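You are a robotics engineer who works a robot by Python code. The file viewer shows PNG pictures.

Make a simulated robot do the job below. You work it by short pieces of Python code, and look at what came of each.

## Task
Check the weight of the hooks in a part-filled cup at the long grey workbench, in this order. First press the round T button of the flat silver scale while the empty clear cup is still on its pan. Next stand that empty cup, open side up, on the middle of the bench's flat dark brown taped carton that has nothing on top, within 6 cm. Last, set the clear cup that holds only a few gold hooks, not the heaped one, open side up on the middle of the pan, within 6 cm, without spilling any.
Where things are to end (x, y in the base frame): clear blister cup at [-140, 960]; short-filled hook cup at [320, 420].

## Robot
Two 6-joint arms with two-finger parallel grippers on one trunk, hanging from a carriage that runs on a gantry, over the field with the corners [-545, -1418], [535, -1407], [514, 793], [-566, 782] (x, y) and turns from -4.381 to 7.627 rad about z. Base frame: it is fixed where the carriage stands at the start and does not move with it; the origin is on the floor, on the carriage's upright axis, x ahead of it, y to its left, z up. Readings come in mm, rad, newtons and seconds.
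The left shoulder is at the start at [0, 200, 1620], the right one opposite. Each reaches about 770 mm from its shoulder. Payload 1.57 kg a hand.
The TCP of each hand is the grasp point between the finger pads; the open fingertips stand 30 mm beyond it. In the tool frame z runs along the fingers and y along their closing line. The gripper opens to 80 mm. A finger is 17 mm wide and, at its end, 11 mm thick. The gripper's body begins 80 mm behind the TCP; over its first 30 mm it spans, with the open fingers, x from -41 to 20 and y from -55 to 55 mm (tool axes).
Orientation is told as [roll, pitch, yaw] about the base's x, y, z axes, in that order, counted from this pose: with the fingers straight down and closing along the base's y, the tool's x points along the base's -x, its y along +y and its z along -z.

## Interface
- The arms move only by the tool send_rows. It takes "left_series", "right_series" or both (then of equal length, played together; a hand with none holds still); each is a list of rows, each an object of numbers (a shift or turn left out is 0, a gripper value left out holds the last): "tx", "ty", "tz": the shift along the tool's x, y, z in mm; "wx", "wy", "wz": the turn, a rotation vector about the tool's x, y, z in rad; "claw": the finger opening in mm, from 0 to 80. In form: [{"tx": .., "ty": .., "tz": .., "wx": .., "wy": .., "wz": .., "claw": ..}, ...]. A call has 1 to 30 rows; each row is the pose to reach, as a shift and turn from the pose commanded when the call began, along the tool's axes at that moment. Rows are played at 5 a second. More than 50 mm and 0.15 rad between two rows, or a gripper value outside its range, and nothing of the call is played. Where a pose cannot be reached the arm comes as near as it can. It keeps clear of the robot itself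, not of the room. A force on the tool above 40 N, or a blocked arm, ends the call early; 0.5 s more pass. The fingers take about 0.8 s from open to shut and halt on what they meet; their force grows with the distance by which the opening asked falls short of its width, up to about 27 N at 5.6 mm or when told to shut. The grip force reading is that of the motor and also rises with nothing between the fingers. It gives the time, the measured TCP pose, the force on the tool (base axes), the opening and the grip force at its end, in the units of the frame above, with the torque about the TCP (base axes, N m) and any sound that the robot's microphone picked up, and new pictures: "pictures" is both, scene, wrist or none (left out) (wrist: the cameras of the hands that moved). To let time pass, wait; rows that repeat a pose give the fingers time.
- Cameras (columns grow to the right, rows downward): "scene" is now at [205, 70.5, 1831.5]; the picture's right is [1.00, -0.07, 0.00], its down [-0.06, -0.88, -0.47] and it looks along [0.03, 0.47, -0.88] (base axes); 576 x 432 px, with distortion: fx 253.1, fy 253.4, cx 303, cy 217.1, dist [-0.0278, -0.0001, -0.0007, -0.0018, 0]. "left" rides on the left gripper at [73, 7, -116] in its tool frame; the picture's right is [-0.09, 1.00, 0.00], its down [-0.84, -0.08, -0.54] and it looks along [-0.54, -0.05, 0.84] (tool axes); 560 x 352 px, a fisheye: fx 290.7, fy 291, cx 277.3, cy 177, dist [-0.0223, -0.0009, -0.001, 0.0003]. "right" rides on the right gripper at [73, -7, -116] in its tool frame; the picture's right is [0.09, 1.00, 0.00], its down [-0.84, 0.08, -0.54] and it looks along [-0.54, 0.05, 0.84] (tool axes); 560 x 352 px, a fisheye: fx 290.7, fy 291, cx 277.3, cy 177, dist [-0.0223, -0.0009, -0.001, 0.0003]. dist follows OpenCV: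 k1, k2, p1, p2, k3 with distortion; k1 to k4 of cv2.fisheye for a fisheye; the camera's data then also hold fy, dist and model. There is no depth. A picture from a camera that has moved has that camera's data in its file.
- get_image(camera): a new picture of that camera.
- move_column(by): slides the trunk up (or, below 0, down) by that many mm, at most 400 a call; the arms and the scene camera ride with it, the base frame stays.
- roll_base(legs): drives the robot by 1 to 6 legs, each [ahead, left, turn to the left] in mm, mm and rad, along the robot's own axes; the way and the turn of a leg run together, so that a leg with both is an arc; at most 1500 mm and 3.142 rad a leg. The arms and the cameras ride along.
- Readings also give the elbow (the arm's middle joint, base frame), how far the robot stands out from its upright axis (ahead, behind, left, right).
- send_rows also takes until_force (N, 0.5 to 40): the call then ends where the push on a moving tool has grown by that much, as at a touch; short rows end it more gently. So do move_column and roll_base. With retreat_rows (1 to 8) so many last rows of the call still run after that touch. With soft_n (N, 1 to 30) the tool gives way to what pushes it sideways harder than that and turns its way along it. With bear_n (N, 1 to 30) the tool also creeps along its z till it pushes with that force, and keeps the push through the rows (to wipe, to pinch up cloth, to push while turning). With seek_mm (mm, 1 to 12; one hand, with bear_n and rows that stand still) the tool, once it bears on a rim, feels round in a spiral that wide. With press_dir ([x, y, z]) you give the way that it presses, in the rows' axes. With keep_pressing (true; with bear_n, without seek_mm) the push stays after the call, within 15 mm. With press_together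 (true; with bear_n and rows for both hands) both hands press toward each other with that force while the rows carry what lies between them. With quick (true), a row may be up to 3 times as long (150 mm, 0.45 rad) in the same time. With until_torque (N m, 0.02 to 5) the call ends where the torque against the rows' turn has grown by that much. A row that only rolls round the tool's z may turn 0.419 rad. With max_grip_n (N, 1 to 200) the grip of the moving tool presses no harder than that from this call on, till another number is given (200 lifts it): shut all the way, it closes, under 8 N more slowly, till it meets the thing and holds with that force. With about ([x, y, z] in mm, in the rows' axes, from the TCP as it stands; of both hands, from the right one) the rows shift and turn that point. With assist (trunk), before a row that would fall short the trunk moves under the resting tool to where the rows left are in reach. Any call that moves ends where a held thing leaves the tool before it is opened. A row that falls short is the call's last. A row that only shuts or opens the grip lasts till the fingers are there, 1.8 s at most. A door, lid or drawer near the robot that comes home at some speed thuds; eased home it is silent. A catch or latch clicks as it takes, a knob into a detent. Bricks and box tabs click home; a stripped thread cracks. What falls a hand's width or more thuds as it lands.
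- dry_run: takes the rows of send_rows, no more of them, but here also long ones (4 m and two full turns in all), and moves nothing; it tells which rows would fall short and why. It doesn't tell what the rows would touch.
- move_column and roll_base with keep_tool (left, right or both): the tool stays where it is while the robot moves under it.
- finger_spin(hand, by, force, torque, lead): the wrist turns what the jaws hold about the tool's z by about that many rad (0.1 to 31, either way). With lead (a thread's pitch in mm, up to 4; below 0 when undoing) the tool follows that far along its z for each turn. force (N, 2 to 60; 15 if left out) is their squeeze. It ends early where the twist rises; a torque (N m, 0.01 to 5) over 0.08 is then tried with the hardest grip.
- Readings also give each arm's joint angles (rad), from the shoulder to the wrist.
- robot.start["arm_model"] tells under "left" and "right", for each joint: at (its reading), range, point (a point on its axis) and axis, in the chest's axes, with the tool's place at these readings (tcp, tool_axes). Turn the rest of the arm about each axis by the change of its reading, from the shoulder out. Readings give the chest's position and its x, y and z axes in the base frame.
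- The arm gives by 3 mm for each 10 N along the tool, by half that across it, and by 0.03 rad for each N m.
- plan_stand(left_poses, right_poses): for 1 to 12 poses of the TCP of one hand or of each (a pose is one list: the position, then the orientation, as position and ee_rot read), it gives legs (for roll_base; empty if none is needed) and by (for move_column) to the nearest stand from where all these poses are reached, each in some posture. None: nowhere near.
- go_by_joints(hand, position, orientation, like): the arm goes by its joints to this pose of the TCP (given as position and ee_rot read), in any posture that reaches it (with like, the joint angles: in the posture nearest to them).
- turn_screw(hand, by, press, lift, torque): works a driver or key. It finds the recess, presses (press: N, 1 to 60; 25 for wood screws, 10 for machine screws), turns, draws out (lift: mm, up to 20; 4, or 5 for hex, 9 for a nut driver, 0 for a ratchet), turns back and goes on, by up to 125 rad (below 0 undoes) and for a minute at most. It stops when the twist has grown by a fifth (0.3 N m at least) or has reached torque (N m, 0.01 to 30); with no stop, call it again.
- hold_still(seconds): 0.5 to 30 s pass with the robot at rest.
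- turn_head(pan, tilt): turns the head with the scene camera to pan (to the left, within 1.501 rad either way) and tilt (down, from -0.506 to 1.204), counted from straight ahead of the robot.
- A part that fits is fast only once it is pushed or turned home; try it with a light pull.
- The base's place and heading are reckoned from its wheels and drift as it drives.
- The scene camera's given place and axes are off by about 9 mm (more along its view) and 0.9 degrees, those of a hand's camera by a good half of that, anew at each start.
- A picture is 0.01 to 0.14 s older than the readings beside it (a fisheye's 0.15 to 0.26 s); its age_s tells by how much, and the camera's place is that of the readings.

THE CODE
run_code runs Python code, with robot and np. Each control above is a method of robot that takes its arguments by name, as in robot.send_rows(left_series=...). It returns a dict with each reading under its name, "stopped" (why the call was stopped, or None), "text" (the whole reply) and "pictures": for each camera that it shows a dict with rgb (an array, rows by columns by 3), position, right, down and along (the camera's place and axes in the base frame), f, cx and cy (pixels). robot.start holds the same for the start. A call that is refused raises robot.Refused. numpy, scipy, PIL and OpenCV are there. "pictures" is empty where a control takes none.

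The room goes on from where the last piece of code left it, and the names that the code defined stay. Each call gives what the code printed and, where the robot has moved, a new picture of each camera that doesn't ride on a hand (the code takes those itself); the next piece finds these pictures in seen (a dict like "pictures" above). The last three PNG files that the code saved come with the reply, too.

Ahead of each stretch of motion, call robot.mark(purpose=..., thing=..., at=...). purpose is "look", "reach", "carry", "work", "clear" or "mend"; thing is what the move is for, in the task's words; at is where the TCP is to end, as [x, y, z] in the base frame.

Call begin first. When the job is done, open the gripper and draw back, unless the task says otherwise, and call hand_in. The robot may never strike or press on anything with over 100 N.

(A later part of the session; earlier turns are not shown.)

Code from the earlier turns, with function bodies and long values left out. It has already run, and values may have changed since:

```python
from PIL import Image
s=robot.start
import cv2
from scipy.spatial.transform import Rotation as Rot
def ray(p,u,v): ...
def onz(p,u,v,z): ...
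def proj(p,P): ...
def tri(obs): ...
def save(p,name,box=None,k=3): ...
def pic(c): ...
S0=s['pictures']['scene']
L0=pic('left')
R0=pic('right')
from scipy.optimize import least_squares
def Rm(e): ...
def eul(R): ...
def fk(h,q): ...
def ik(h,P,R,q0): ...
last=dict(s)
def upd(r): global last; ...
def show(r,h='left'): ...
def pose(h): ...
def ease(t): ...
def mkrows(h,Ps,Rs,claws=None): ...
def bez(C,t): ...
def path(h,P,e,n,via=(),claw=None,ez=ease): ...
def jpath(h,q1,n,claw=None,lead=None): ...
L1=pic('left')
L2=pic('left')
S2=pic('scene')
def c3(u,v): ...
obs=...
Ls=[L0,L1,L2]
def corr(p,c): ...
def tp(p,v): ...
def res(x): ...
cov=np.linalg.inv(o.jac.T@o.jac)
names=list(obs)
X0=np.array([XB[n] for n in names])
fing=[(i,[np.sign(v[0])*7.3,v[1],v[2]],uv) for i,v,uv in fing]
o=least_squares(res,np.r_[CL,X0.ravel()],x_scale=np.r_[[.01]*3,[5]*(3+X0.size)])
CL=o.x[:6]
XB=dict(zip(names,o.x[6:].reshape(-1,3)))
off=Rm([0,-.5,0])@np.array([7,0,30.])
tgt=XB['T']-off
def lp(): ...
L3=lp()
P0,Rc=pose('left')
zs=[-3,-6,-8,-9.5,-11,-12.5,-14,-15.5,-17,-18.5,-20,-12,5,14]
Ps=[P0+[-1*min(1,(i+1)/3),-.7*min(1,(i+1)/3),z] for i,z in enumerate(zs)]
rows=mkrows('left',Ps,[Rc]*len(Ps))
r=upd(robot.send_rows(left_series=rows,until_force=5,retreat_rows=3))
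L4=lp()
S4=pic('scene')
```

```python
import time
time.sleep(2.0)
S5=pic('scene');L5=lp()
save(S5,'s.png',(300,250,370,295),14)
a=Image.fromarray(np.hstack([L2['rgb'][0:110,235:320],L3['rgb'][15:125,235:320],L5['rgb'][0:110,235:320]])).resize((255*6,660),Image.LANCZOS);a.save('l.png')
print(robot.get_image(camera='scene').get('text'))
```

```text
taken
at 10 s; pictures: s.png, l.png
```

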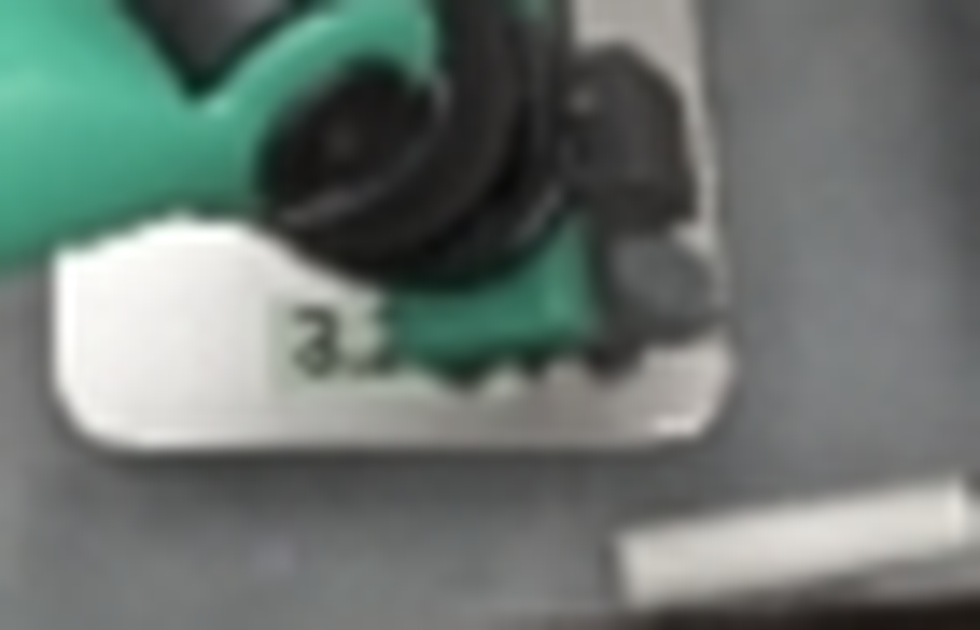

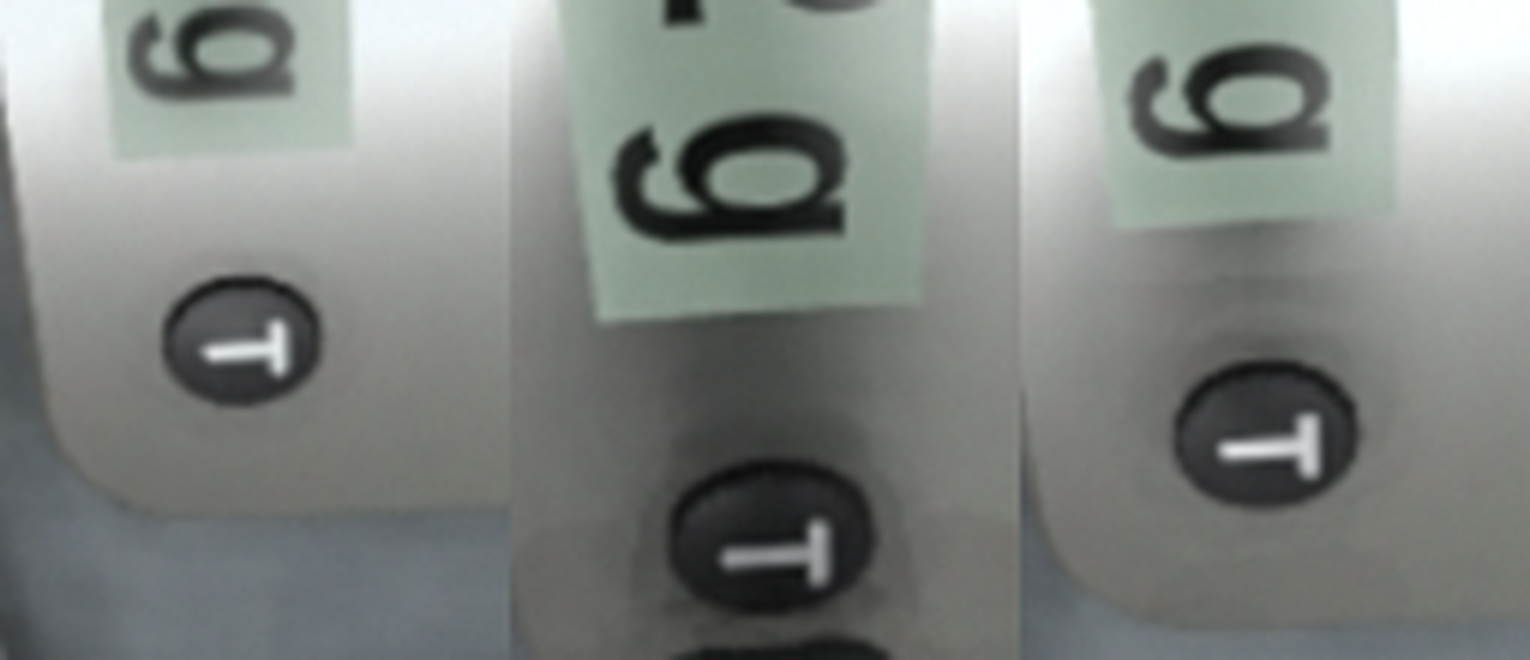

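```python
obs['T'].update({3:(836,314),4:(828,217)});obs['d1'].update({3:(750,207),4:(753,116)});obs['d2'].update({3:(911,197),4:(890,107)})
obs['blue'].update({3:(1490,530),4:(1463,467)});obs['red'].update({3:(1655,484),4:(1622,426)})
obs['l1'].update({4:(460,357)});obs['l2'].update({3:(175,417),4:(181,401)});obs['knot'].update({3:(473,652),4:(476,623)})
Ls=[L0,L1,L2,L3,L4];X0=np.array([XB[n] for n in names])
o=least_squares(res,np.r_[CL,X0.ravel()],x_scale=np.r_[[.01]*3,[5]*(3+X0.size)],loss='soft_l1')
CL=o.x[:6];XB=dict(zip(names,o.x[6:].reshape(-1,3)));print(CL,XB['T'],XB['d1'],XB['d2'],XB['corner'],np.abs(o.fun).max())
Q=[corr(p,CL) for p in Ls]
def ortho(p,cx,cy,z,half=70,k=6,yaw=0):
    g=np.arange(-half*k,half*k)/k;U,V=np.meshgrid(g,-g)
    X=cx+U*np.cos(yaw)-V*np.sin(yaw);Y=cy+U*np.sin(yaw)+V*np.cos(yaw)
    uv=proj(p,np.stack([X.ravel(),Y.ravel(),np.full(X.size,z)],1)).astype(np.float32).reshape(*X.shape,2)
    im=cv2.remap(p['rgb'],uv[...,0],uv[...,1],cv2.INTER_CUBIC)
    return im
def enh(im,lo=None,hi=None):
    g=im.astype(float);b=cv2.GaussianBlur(g,(0,0),40);return np.clip(128+(g-b)*3.5,0,255).astype(np.uint8)
def grid(im,half,k):
    im=im.copy()
    for t in range(-half,half+1,10):
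        c=int((t+half)*k);col=(255,0,0) if t==0 else (255,255,0)
        for t2 in range(-half,half+1,10):
            cv2.circle(im,(c,int((t2+half)*k)),2,(255,0,0) if (t==0 or t2==0) else (0,0,255),-1)
    return im
for nm,z in(('a.png',757),('b.png',777)):
    ims=[grid(enh(ortho(Q[i],320,420,z,60,6)),60,6) for i in (0,2,3,4)]
    Image.fromarray(np.vstack([np.hstack(ims[:2]),np.hstack(ims[2:])])).save(nm)
print(tri([(Q[0],*c3(1340,157)),(Q[2],*c3(1372,117)),(Q[3],*c3(1505,243)),(Q[4],*c3(1440,160))]))
print(tri([(Q[0],*c3(1361,189)),(Q[2],*c3(1425,178)),(Q[3],*c3(1562,331)),(Q[4],*c3(1500,234))]))
print(tri([(Q[0],*c3(1257,193)),(Q[2],*c3(1190,190)),(Q[3],*c3(1306,357)),(Q[4],*c3(1250,247))]))
```

```text
[  0.006  -0.001   0.009 -11.873  -1.545  13.605] [378.292 310.    747.764] [349.882 299.185 749.46 ] [353.347 324.017 746.606] [604.057 246.81  735.655] 4.2065963437816976
(array([356.714, 440.598, 753.965]), [array([1.4, 0.6]), array([-1.6, -1. ]), array([0.6, 2.2]), array([-2. , -2.1])])
(array([355.864, 441.462, 777.601]), [array([2. , 0.1]), array([-2.9, -1.3]), array([1.8, 3.6]), array([-3.1, -2.1])])
(array([368.692, 388.374, 771.526]), [array([0.7, 1. ]), array([-0. , -0.6]), array([0.2, 0.7]), array([-1.9, -2.3])])
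at 10 s; pictures: a.png, b.png
```

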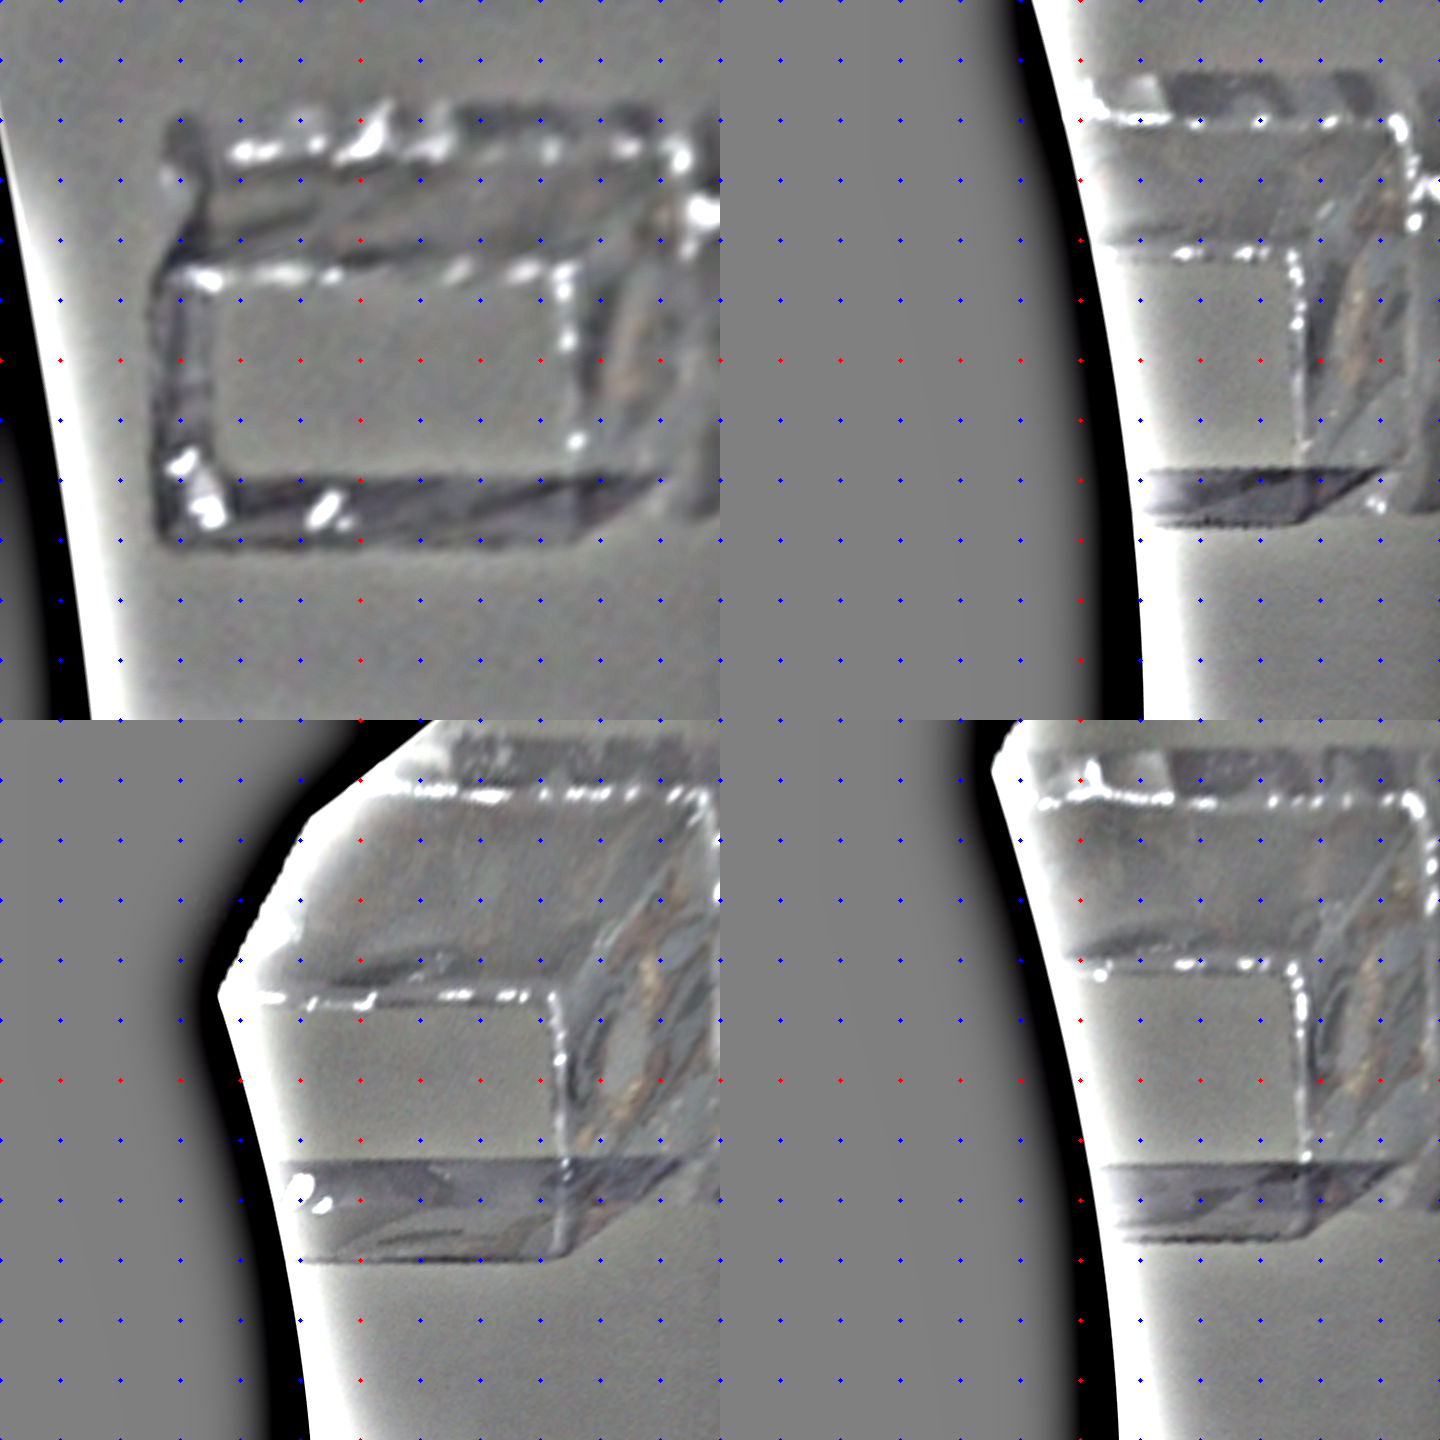

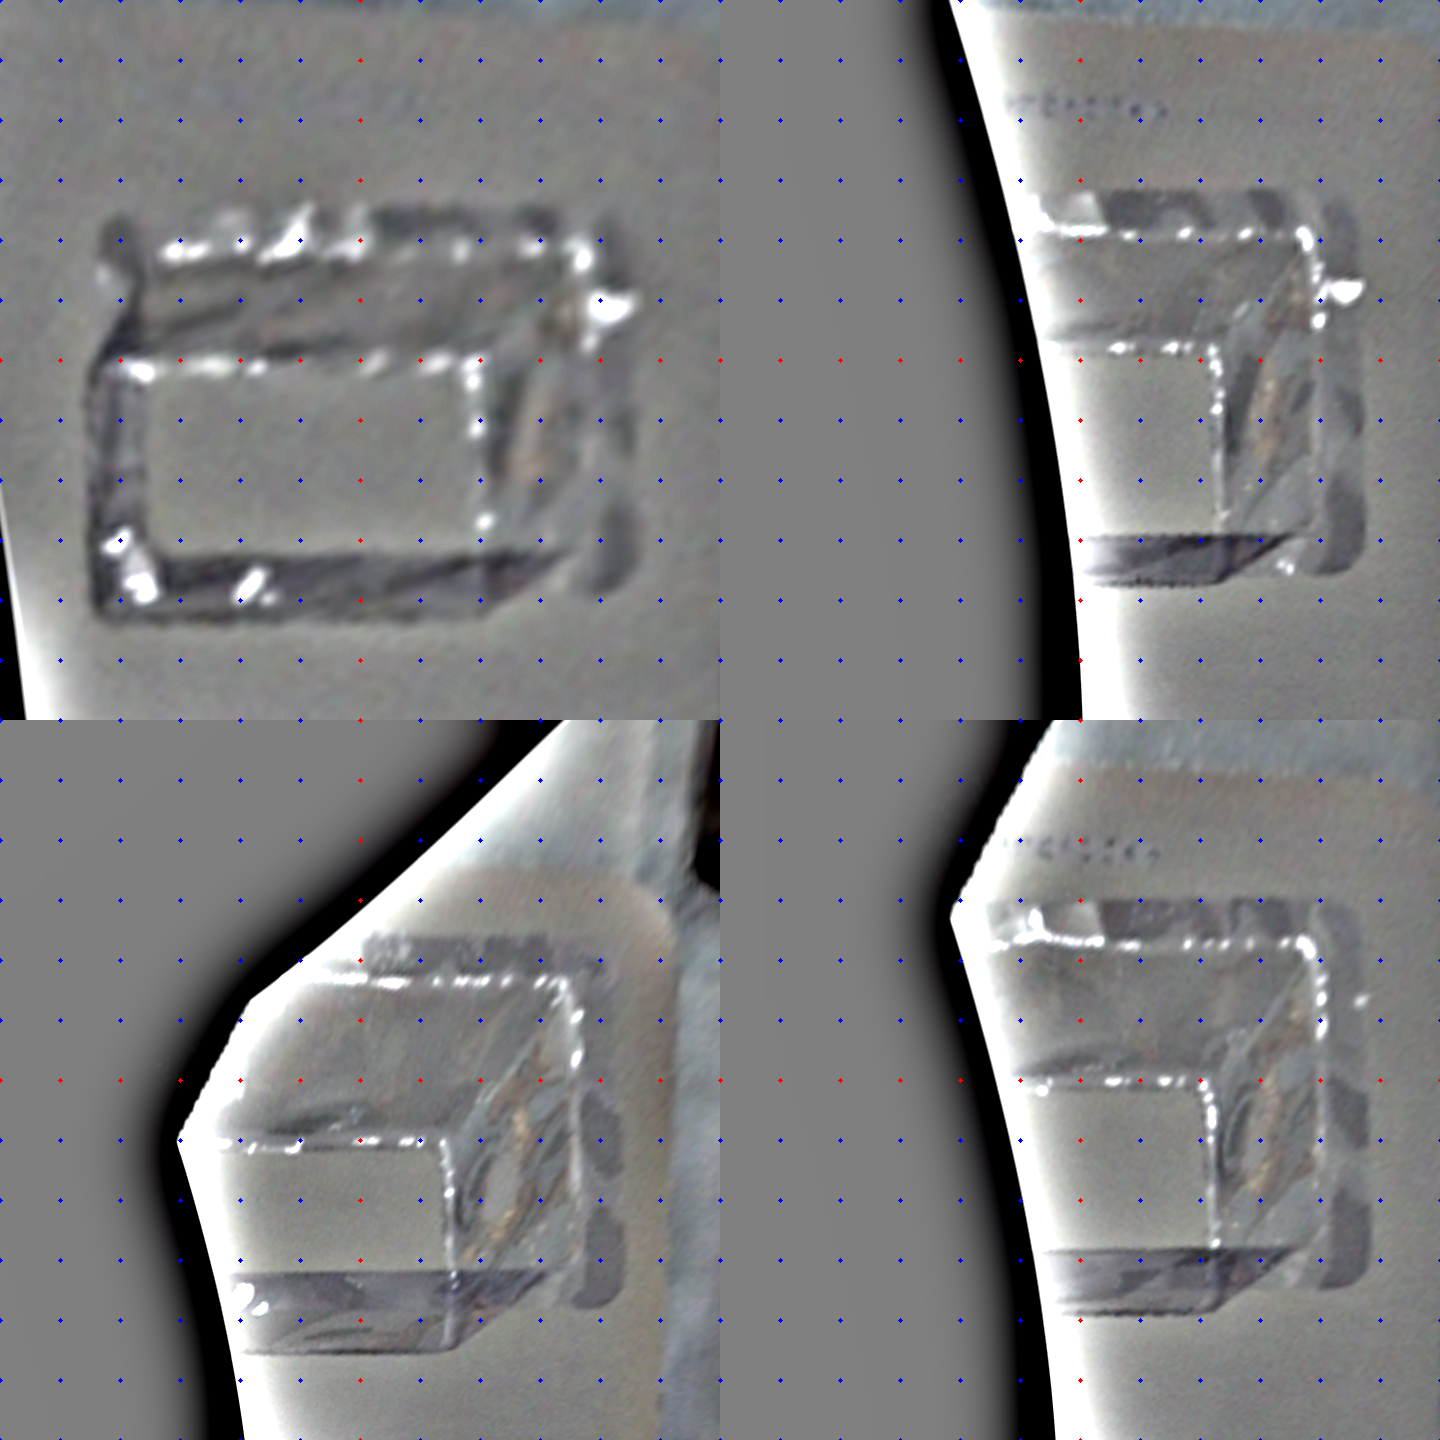

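```python
print([p['age_s'] for p in Ls])
obs['cb']={0:(1340,157),2:(1372,117),3:(1505,243),4:(1440,160)}
obs['cr']={0:(1361,189),2:(1425,178),3:(1562,331),4:(1500,234)}
obs['cf']={0:(1257,193),2:(1190,190),3:(1306,357),4:(1250,247)}
XB.update(cb=np.array([356,440,757.]),cr=np.array([356,440,777.]),cf=np.array([368,388,777.]))
names=list(obs)
def sh(p,d):
    q=dict(p);q['position']=np.array(p['position'])+d[:3];dR=Rot.from_rotvec(d[3:]).as_matrix()
    for k in('right','down','along'): q[k]=dR@np.array(p[k])
    return q
def res2(x):
    c=x[:6];D=x[6:36].reshape(5,6);X=x[36:].reshape(-1,3);Q0=[corr(p,c) for p in Ls];Q=[sh(p,d) for p,d in zip(Q0,D)];o=[]
    for n,P in zip(names,X):
        for i,uv in obs[n].items(): o+=list((proj(Q[i],P)[0]-c3(*uv))/(.5 if n[0]!='c' else .9))
    for i,v,uv in fing: o+=list((proj(Q0[i],tp(Q0[i],v))[0]-uv)/1.2)
    o+=list(c[:3]/.007)+list(c[3:]/12)
    sg=np.array([[.7,.7,.7,.003,.003,.003]]+[[1.2,1.2,3,.003,.003,.003]]*4)
    o+=list((D/sg).ravel());o.append((X[0,2]-760)/2.)
    return np.array(o)
X0=np.array([XB[n] for n in names])
o=least_squares(res2,np.r_[CL,np.zeros(30),X0.ravel()],x_scale=np.r_[[.01]*3,[5]*3,([2]*3+[.003]*3)*5,[5]*X0.size])
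CL=o.x[:6];D=o.x[6:36].reshape(5,6);XB=dict(zip(names,o.x[36:].reshape(-1,3)));print(CL);print(D);print(np.abs(o.fun).max(),np.sqrt((o.fun**2).mean()))
for n in ('T','d1','d2','corner','cb','cr','cf'): print(n,XB[n])
Q=[sh(corr(p,CL),d) for p,d in zip(Ls,D)]
ims=[grid(enh(ortho(Q[i],320,420,XB['cr'][2],60,6)),60,6) for i in (0,2,3,4)]
Image.fromarray(np.vstack([np.hstack(ims[:2]),np.hstack(ims[2:])])).save('b.png')
```

```text
[0.235, 0.232, 0.235, 0.229, 0.224]
[ -0.003   0.      0.005 -11.73   -3.001  13.196]
[[ 0.277  0.129  0.027  0.002 -0.002 -0.001]
 [-0.6    0.471  1.317 -0.001 -0.     0.001]
 [-0.557 -0.762  0.548  0.    -0.001 -0.   ]
 [ 0.386  0.109  2.484  0.001  0.001  0.001]
 [-0.041 -0.197 -0.526 -0.001  0.002 -0.001]]
2.471483062087489 0.5187575355319711
T [369.827 310.13  758.079]
d1 [344.149 299.734 758.667]
d2 [345.284 322.975 758.621]
corner [601.933 250.99  738.323]
cb [355.8   441.739 755.355]
cr [357.498 446.183 776.12 ]
cf [363.283 385.352 777.919]
at 10 s; pictures: b.png
```

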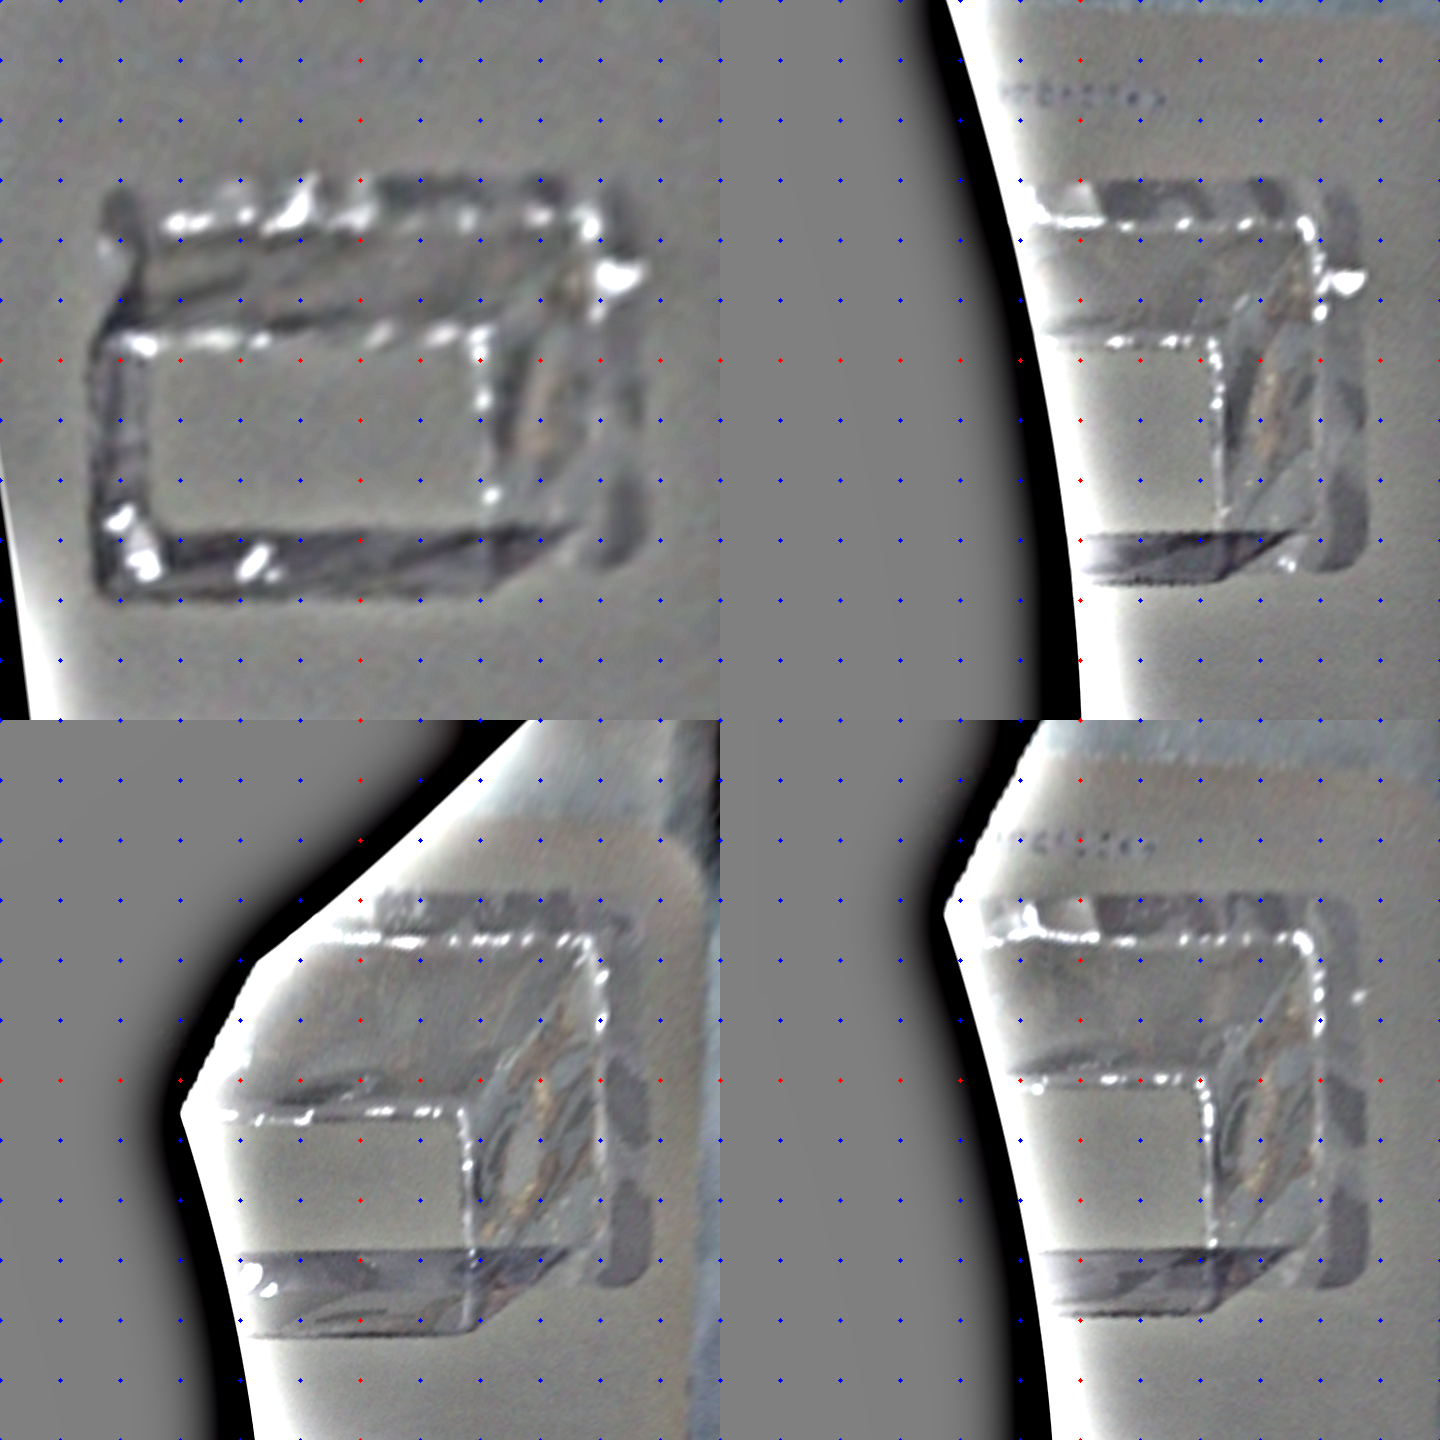

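```python
rows=path('left',[300,418,822],[0,-.5,0.01],8,via=[[335,375,828]],claw=80)
print(robot.dry_run(left_series=rows)['text'])
print(ik('left',np.array([313,418,791-1431]),Rm([0,-.5,.01]),last['left_joint angles']),ik('left',np.array([300,418,822-1431]),Rm([0,-.5,.01]),last['left_joint angles']))
robot.mark(purpose='reach',thing='empty clear cup',at=[300,418,822])
r=upd(robot.send_rows(left_series=rows));show(r)
L6=lp();save(L6,'l.png');S6=pic('scene');save(S6,'s.png',(280,210,400,300),9)
Image.fromarray(grid(enh(ortho(corr(L6,CL),320,420,776.5,60,8)),60,8)).save('b.png')
```

```text
every row is in reach
(array([ 0.814,  0.331,  0.   ,  0.601,  0.599, -0.66 , -1.233]), np.float64(1.632086649839304e-13)) (array([ 0.847,  0.171,  0.   ,  1.017,  0.474, -0.895, -1.082]), np.float64(1.4585762492022012e-13))
{'stopped': None, 'clock': 12.4, 'left_position': [300.1, 419.2, 821.7], 'left_ee_rot': [-0.006, -0.5, 0.009], 'left_wrist_force': [-0.6, 1.0, 0.4], 'left_gripper_width': 79.5, 'left_gripper_force': 0.1, 'left_joint angles': [0.852, 0.175, 0.0, 1.014, 0.478, -0.906, -1.091], 'chest position': [-0.1, 0.3, 1431.0], 'robot x, y, heading': [2.6, -0.9, 0.003]}
at 12 s; pictures: scene, l.png, s.png, b.png
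```

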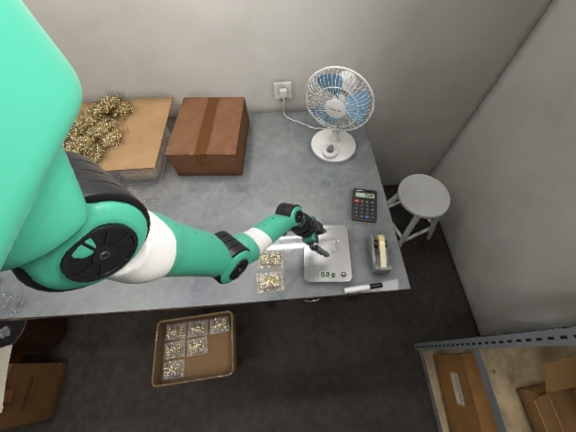

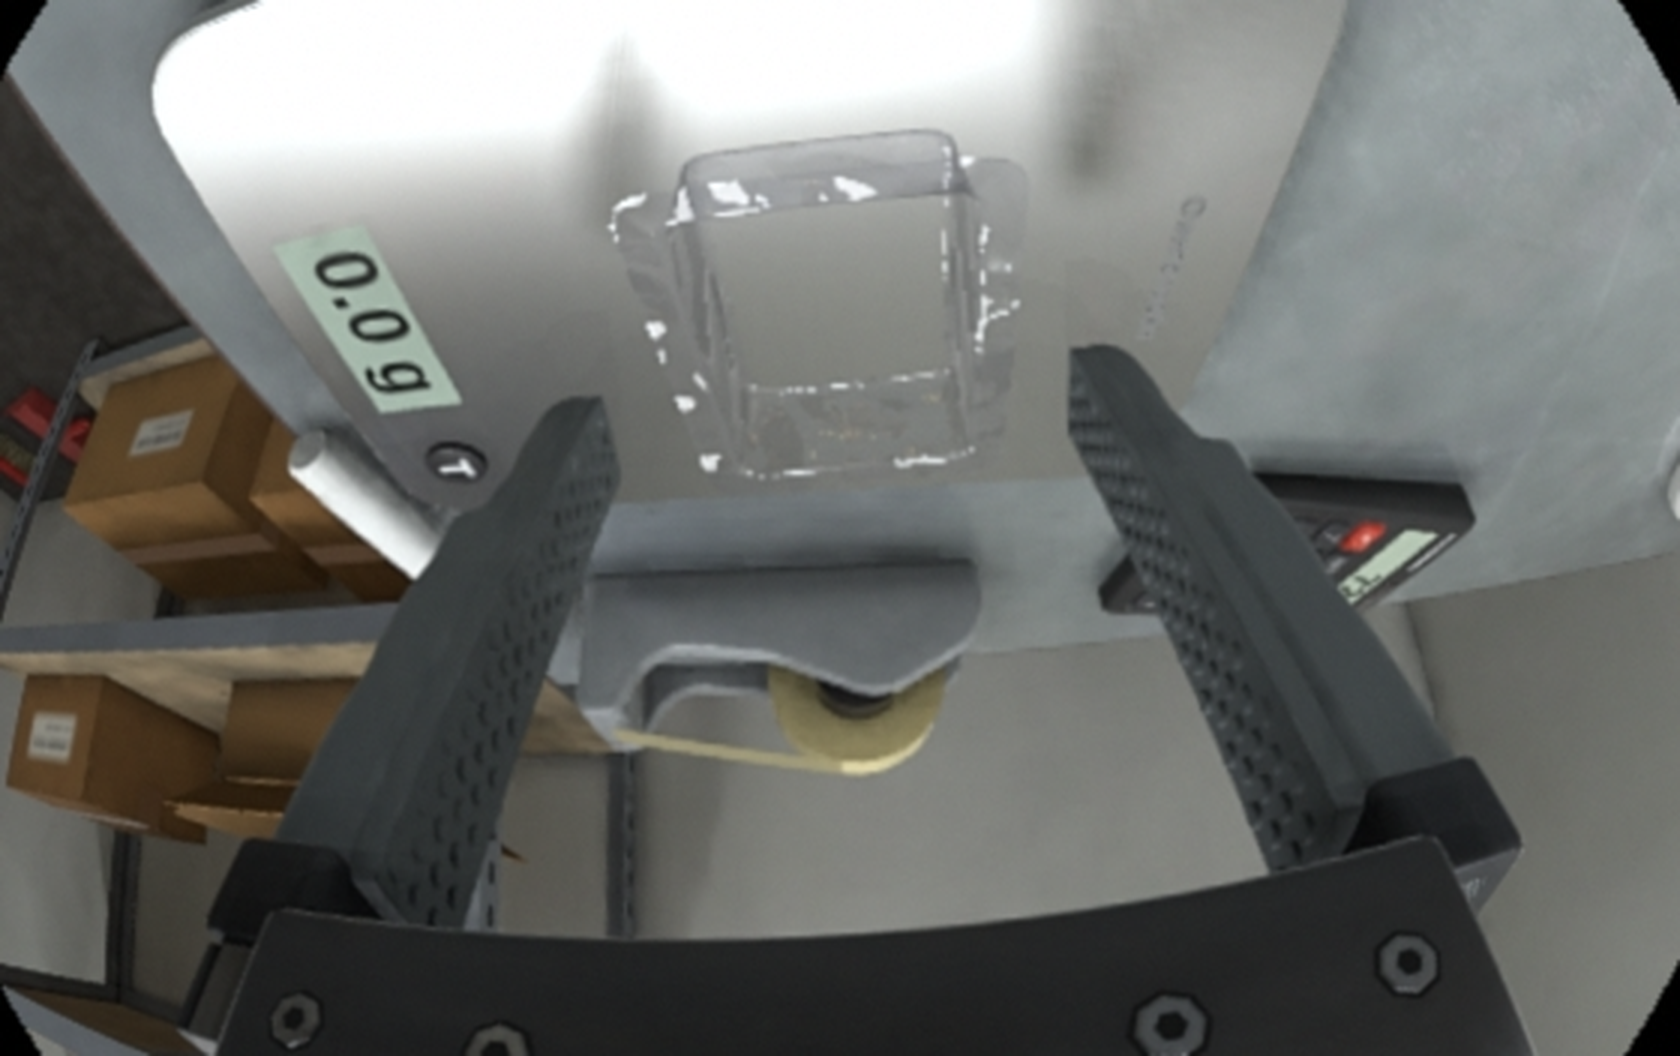

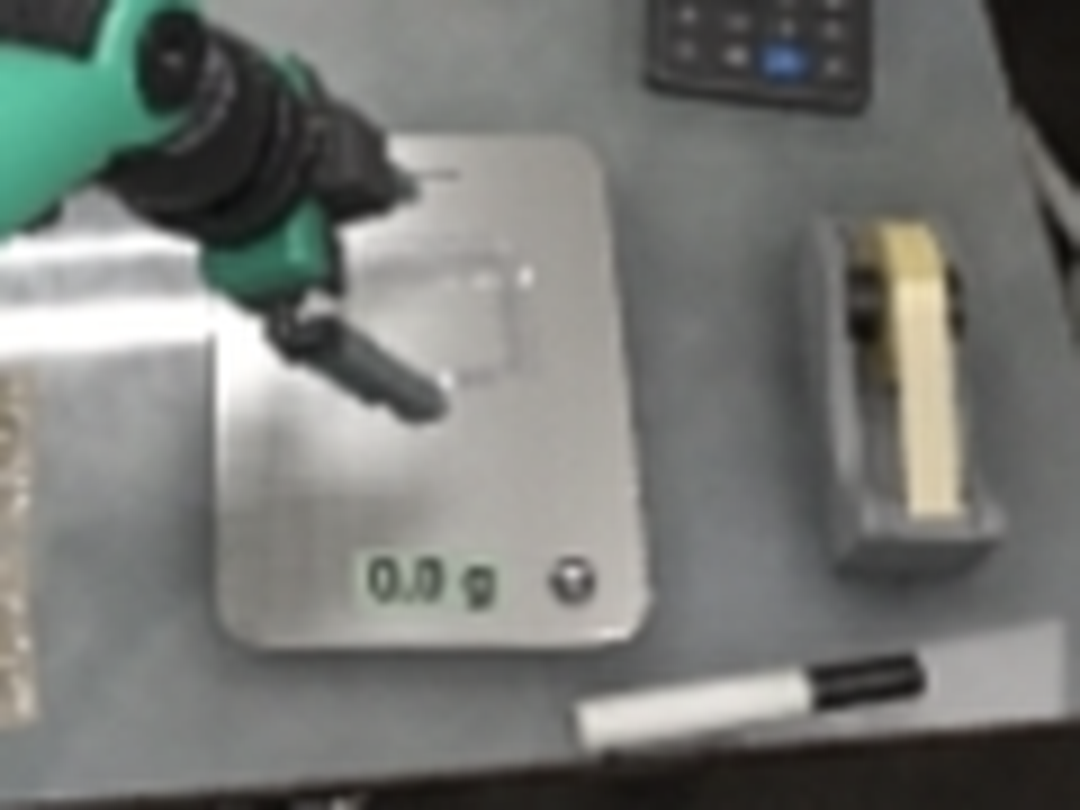

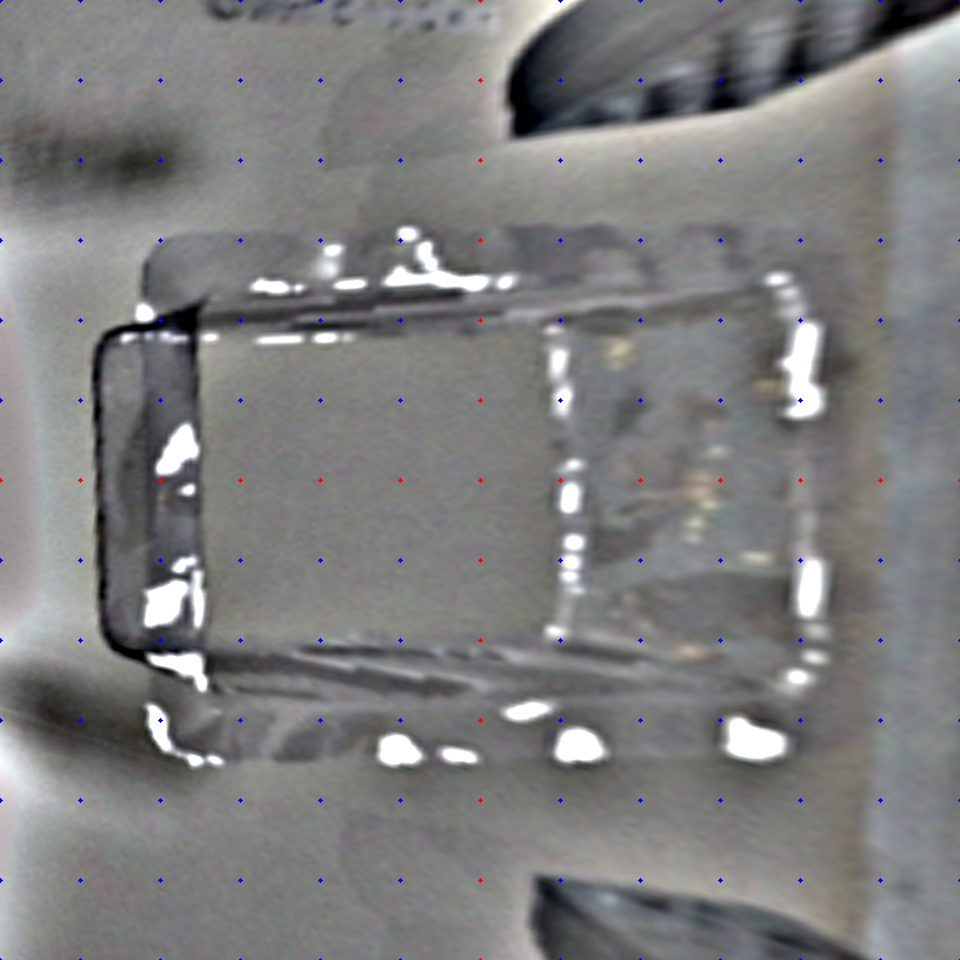

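```python
rows=path('left',[314,418.3,791],[0,-.5,0.015],5)
rows.append(dict(rows[-1]));rows.append(dict(rows[-1],claw=50.))
robot.mark(purpose='reach',thing='empty clear cup',at=[314,418.3,791])
r=upd(robot.send_rows(left_series=rows,max_grip_n=6));print(r['text'])
L7=lp();save(L7,'l.png')
```

```text
clock: 15.2
left_position: [313.3, 417.9, 790.8]
left_ee_rot: [0.004, -0.501, 0.012]
left_wrist_force: [-0.9, 0.3, -0.6]
left_mean force: [0.18, -0.1, 0.14]
left_moment: [0.0, -0.01, 0.0]
left_gripper_width: 63.9
left_gripper_force: 3.6
left_joint angles: [0.812, 0.318, 0.0, 0.634, 0.583, -0.668, -1.21]
left_elbow: [87.2, 292.5, 1151.4]
right_position: [328.8, -198.6, 980.4]
right_ee_rot: [-0.005, -0.908, 0.002]
right_wrist_force: [-0.3, 0.0, -0.8]
right_mean force: [0.11, -0.05, 0.1]
right_moment: [0.0, 0.07, -0.01]
right_gripper_width: 80.0
right_gripper_force: 0.0
right_joint angles: [-0.007, -0.398, 0.0, 2.033, -0.012, -0.726, 0.01]
right_elbow: [-85.2, -199.0, 1138.0]
left joints allow a turn about the tool's z of: [1.745, -4.189]
trunk travel left (down, up): [-429.0, 207.0]
robot x, y, heading: [2.6, -0.9, 0.003]
stands out: [356.0, 138.0, 465.0, 263.0]
chest position: [-0.1, 0.3, 1431.0]
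chest axes: [[1.0, 0.0, 0.0], [0.0, 1.0, 0.0], [0.0, 0.0, 1.0]]
head pan, tilt: [1.499, 1.079]
at 15 s; pictures: scene, l.png
```

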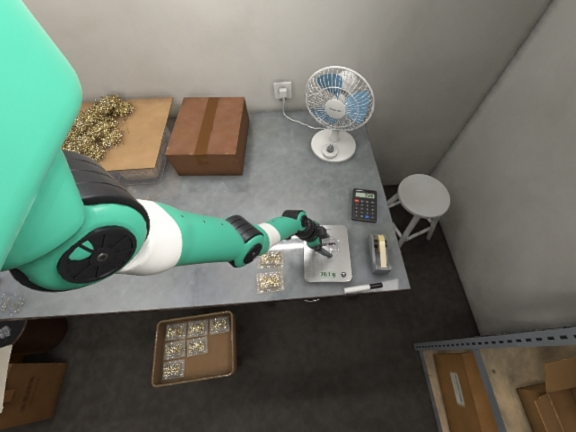

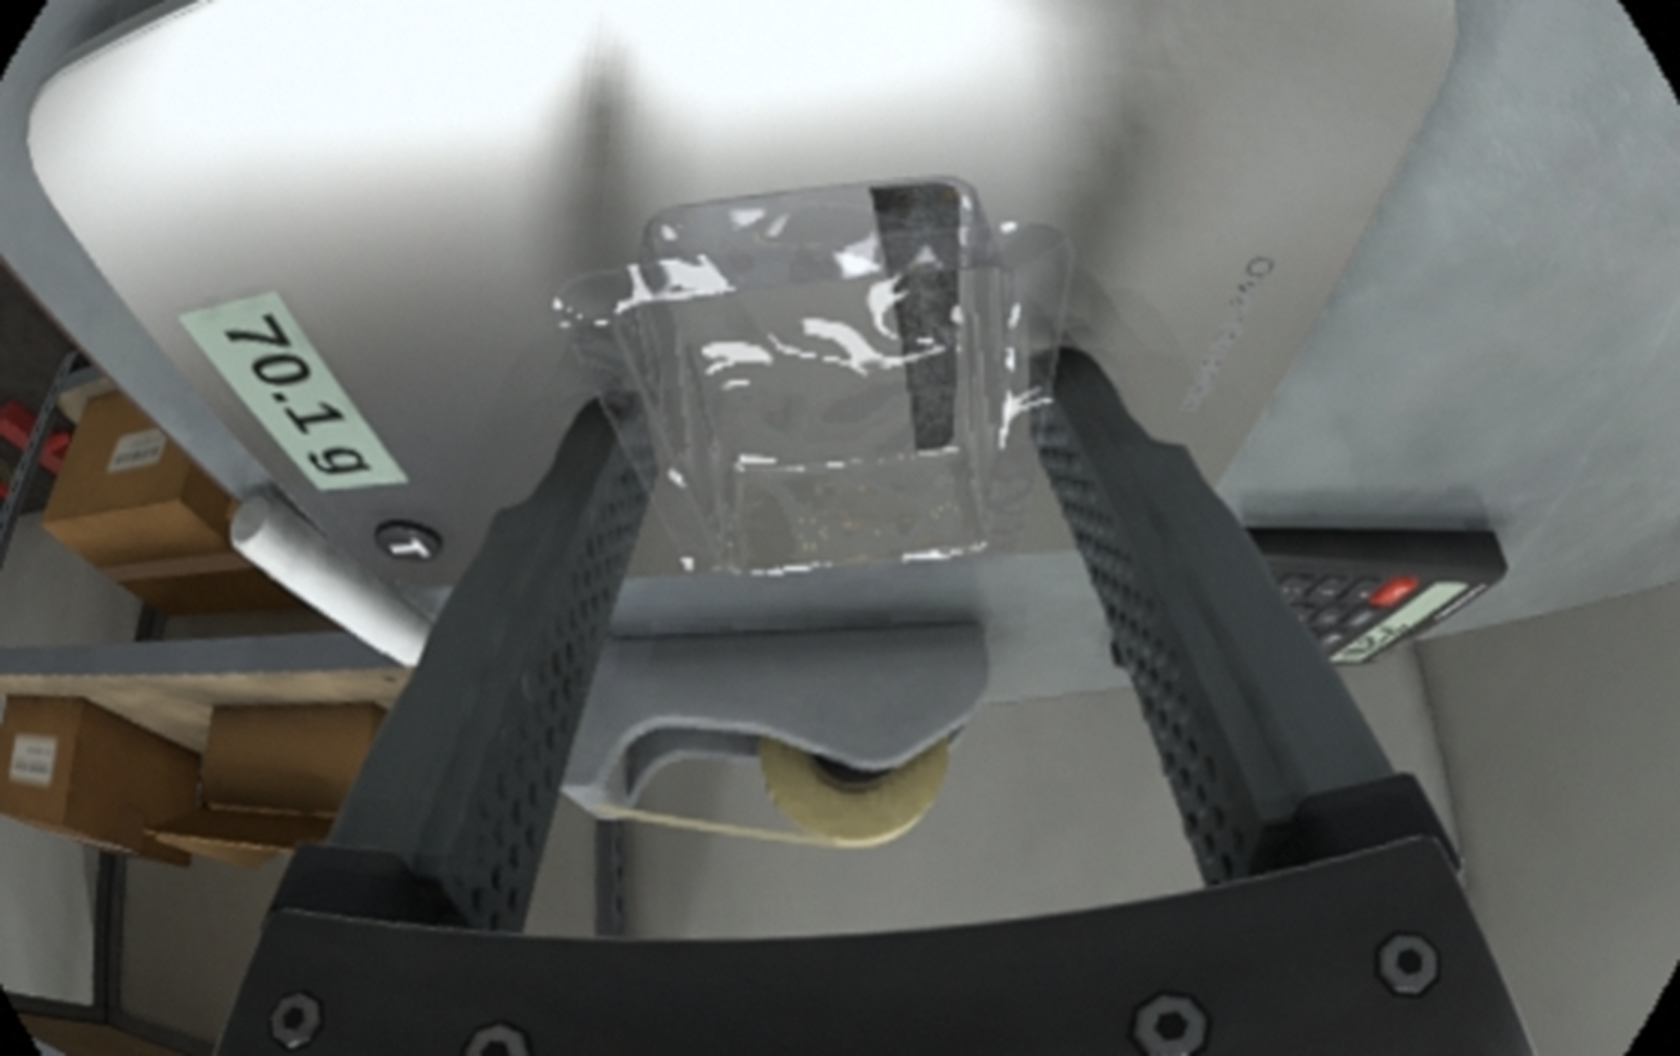

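```python
robot.mark(purpose='carry',thing='empty clear cup',at=[-149,963,904])
r=upd(robot.move_column(by=160));show(r)
L8=lp();save(L8,'l.png')
```

```text
{'stopped': None, 'clock': 17.8, 'left_position': [312.8, 417.4, 949.3], 'left_ee_rot': [0.004, -0.501, 0.012], 'left_wrist_force': [0.1, -0.2, 1.0], 'left_gripper_width': 62.5, 'left_gripper_force': 5.0, 'left_joint angles': [0.81, 0.318, 0.0, 0.63, 0.585, -0.665, -1.211], 'chest position': [-0.9, -0.5, 1589.7], 'robot x, y, heading': [2.6, -0.9, 0.003]}
at 18 s; pictures: scene, l.png
```

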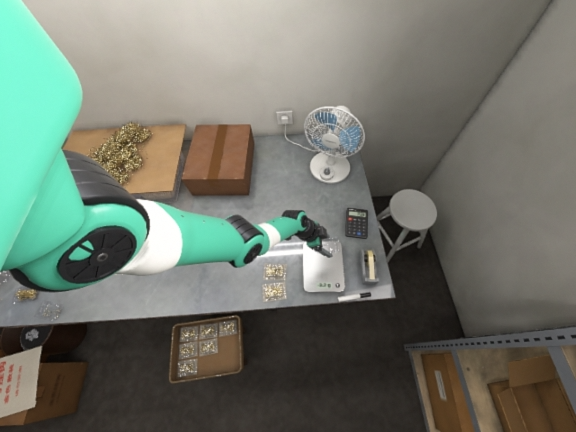

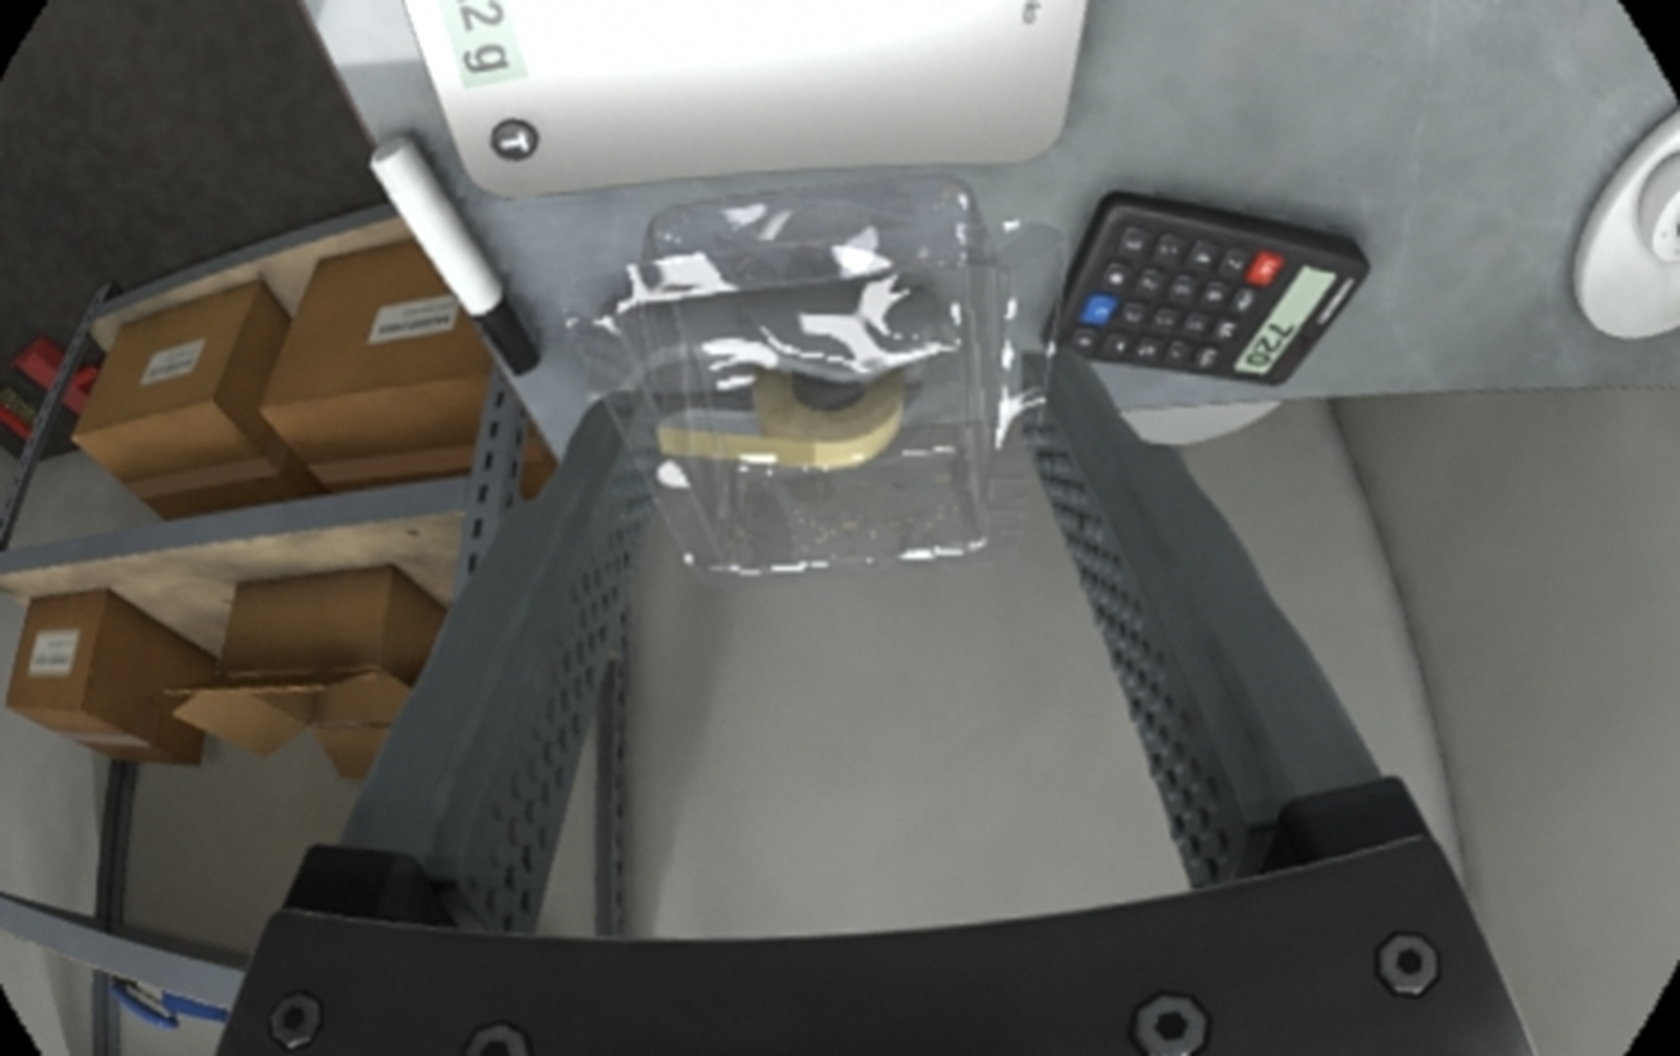

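```python
S8=seen['scene']
cs=[tri([(S0,*c3(*a)),(S2,*c3(*b))]) for a,b in (((554,550),(498,464)),((735,549),(708,464)),((755,388),(734,293)),((596,390),(553,295)))]
for c in cs: print(c)
zc=np.mean([c[0][2] for c in cs]);print(zc)
assert zc<895
def leg(dx,dy,turn=0):
    h=last['robot x, y, heading'][2];return [float(dx*np.cos(h)+dy*np.sin(h)),float(-dx*np.sin(h)+dy*np.cos(h)),float(turn)]
r=upd(robot.roll_base(legs=[leg(-462,546)]));print(r['text'])
S9=r['pictures']['scene'];L9=lp();save(L9,'l.png');save(S9,'s.png')
```

```text
(array([-285.699,  788.929,  890.667]), [array([ 0.4, -0.2]), array([-0.4,  0.2])])
(array([-12.379, 776.3  , 882.276]), [array([ 0.3, -0.1]), array([-0.3,  0.1])])
(array([   8.747, 1118.223,  884.248]), [array([ 0.1, -0. ]), array([-0.1,  0. ])])
(array([-266.865, 1129.863,  888.723]), [array([ 0.1, -0. ]), array([-0.2,  0. ])])
886.4784736162892
clock: 21.6
left_position: [-147.3, 966.0, 951.1]
left_ee_rot: [0.004, -0.501, 0.01]
left_wrist_force: [-0.7, -0.1, -0.3]
left_moment: [-0.01, -0.02, 0.02]
left_gripper_width: 62.5
left_gripper_force: 5.1
left_joint angles: [0.81, 0.314, 0.0, 0.641, 0.581, -0.67, -1.208]
left_elbow: [-371.6, 838.9, 1311.8]
right_position: [-133.4, 349.8, 1141.6]
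right_ee_rot: [-0.005, -0.908, 0.0]
right_wrist_force: [-0.4, 0.5, -0.2]
right_moment: [0.01, -0.04, 0.01]
right_gripper_width: 80.0
right_gripper_force: 0.1
right_joint angles: [-0.007, -0.4, 0.0, 2.037, -0.014, -0.73, 0.012]
right_elbow: [-547.2, 350.9, 1298.7]
trunk travel left (down, up): [-589.0, 47.0]
robot x, y, heading: [-457.8, 550.7, 0.0]
stands out: [356.0, 138.0, 465.0, 263.0]
chest position: [-459.9, 548.7, 1588.6]
chest axes: [[1.0, -0.0015, -0.0003], [0.0015, 1.0, 0.0001], [0.0003, -0.0001, 1.0]]
head pan, tilt: [1.501, 1.079]
at 22 s; pictures: scene, l.png, s.png
```

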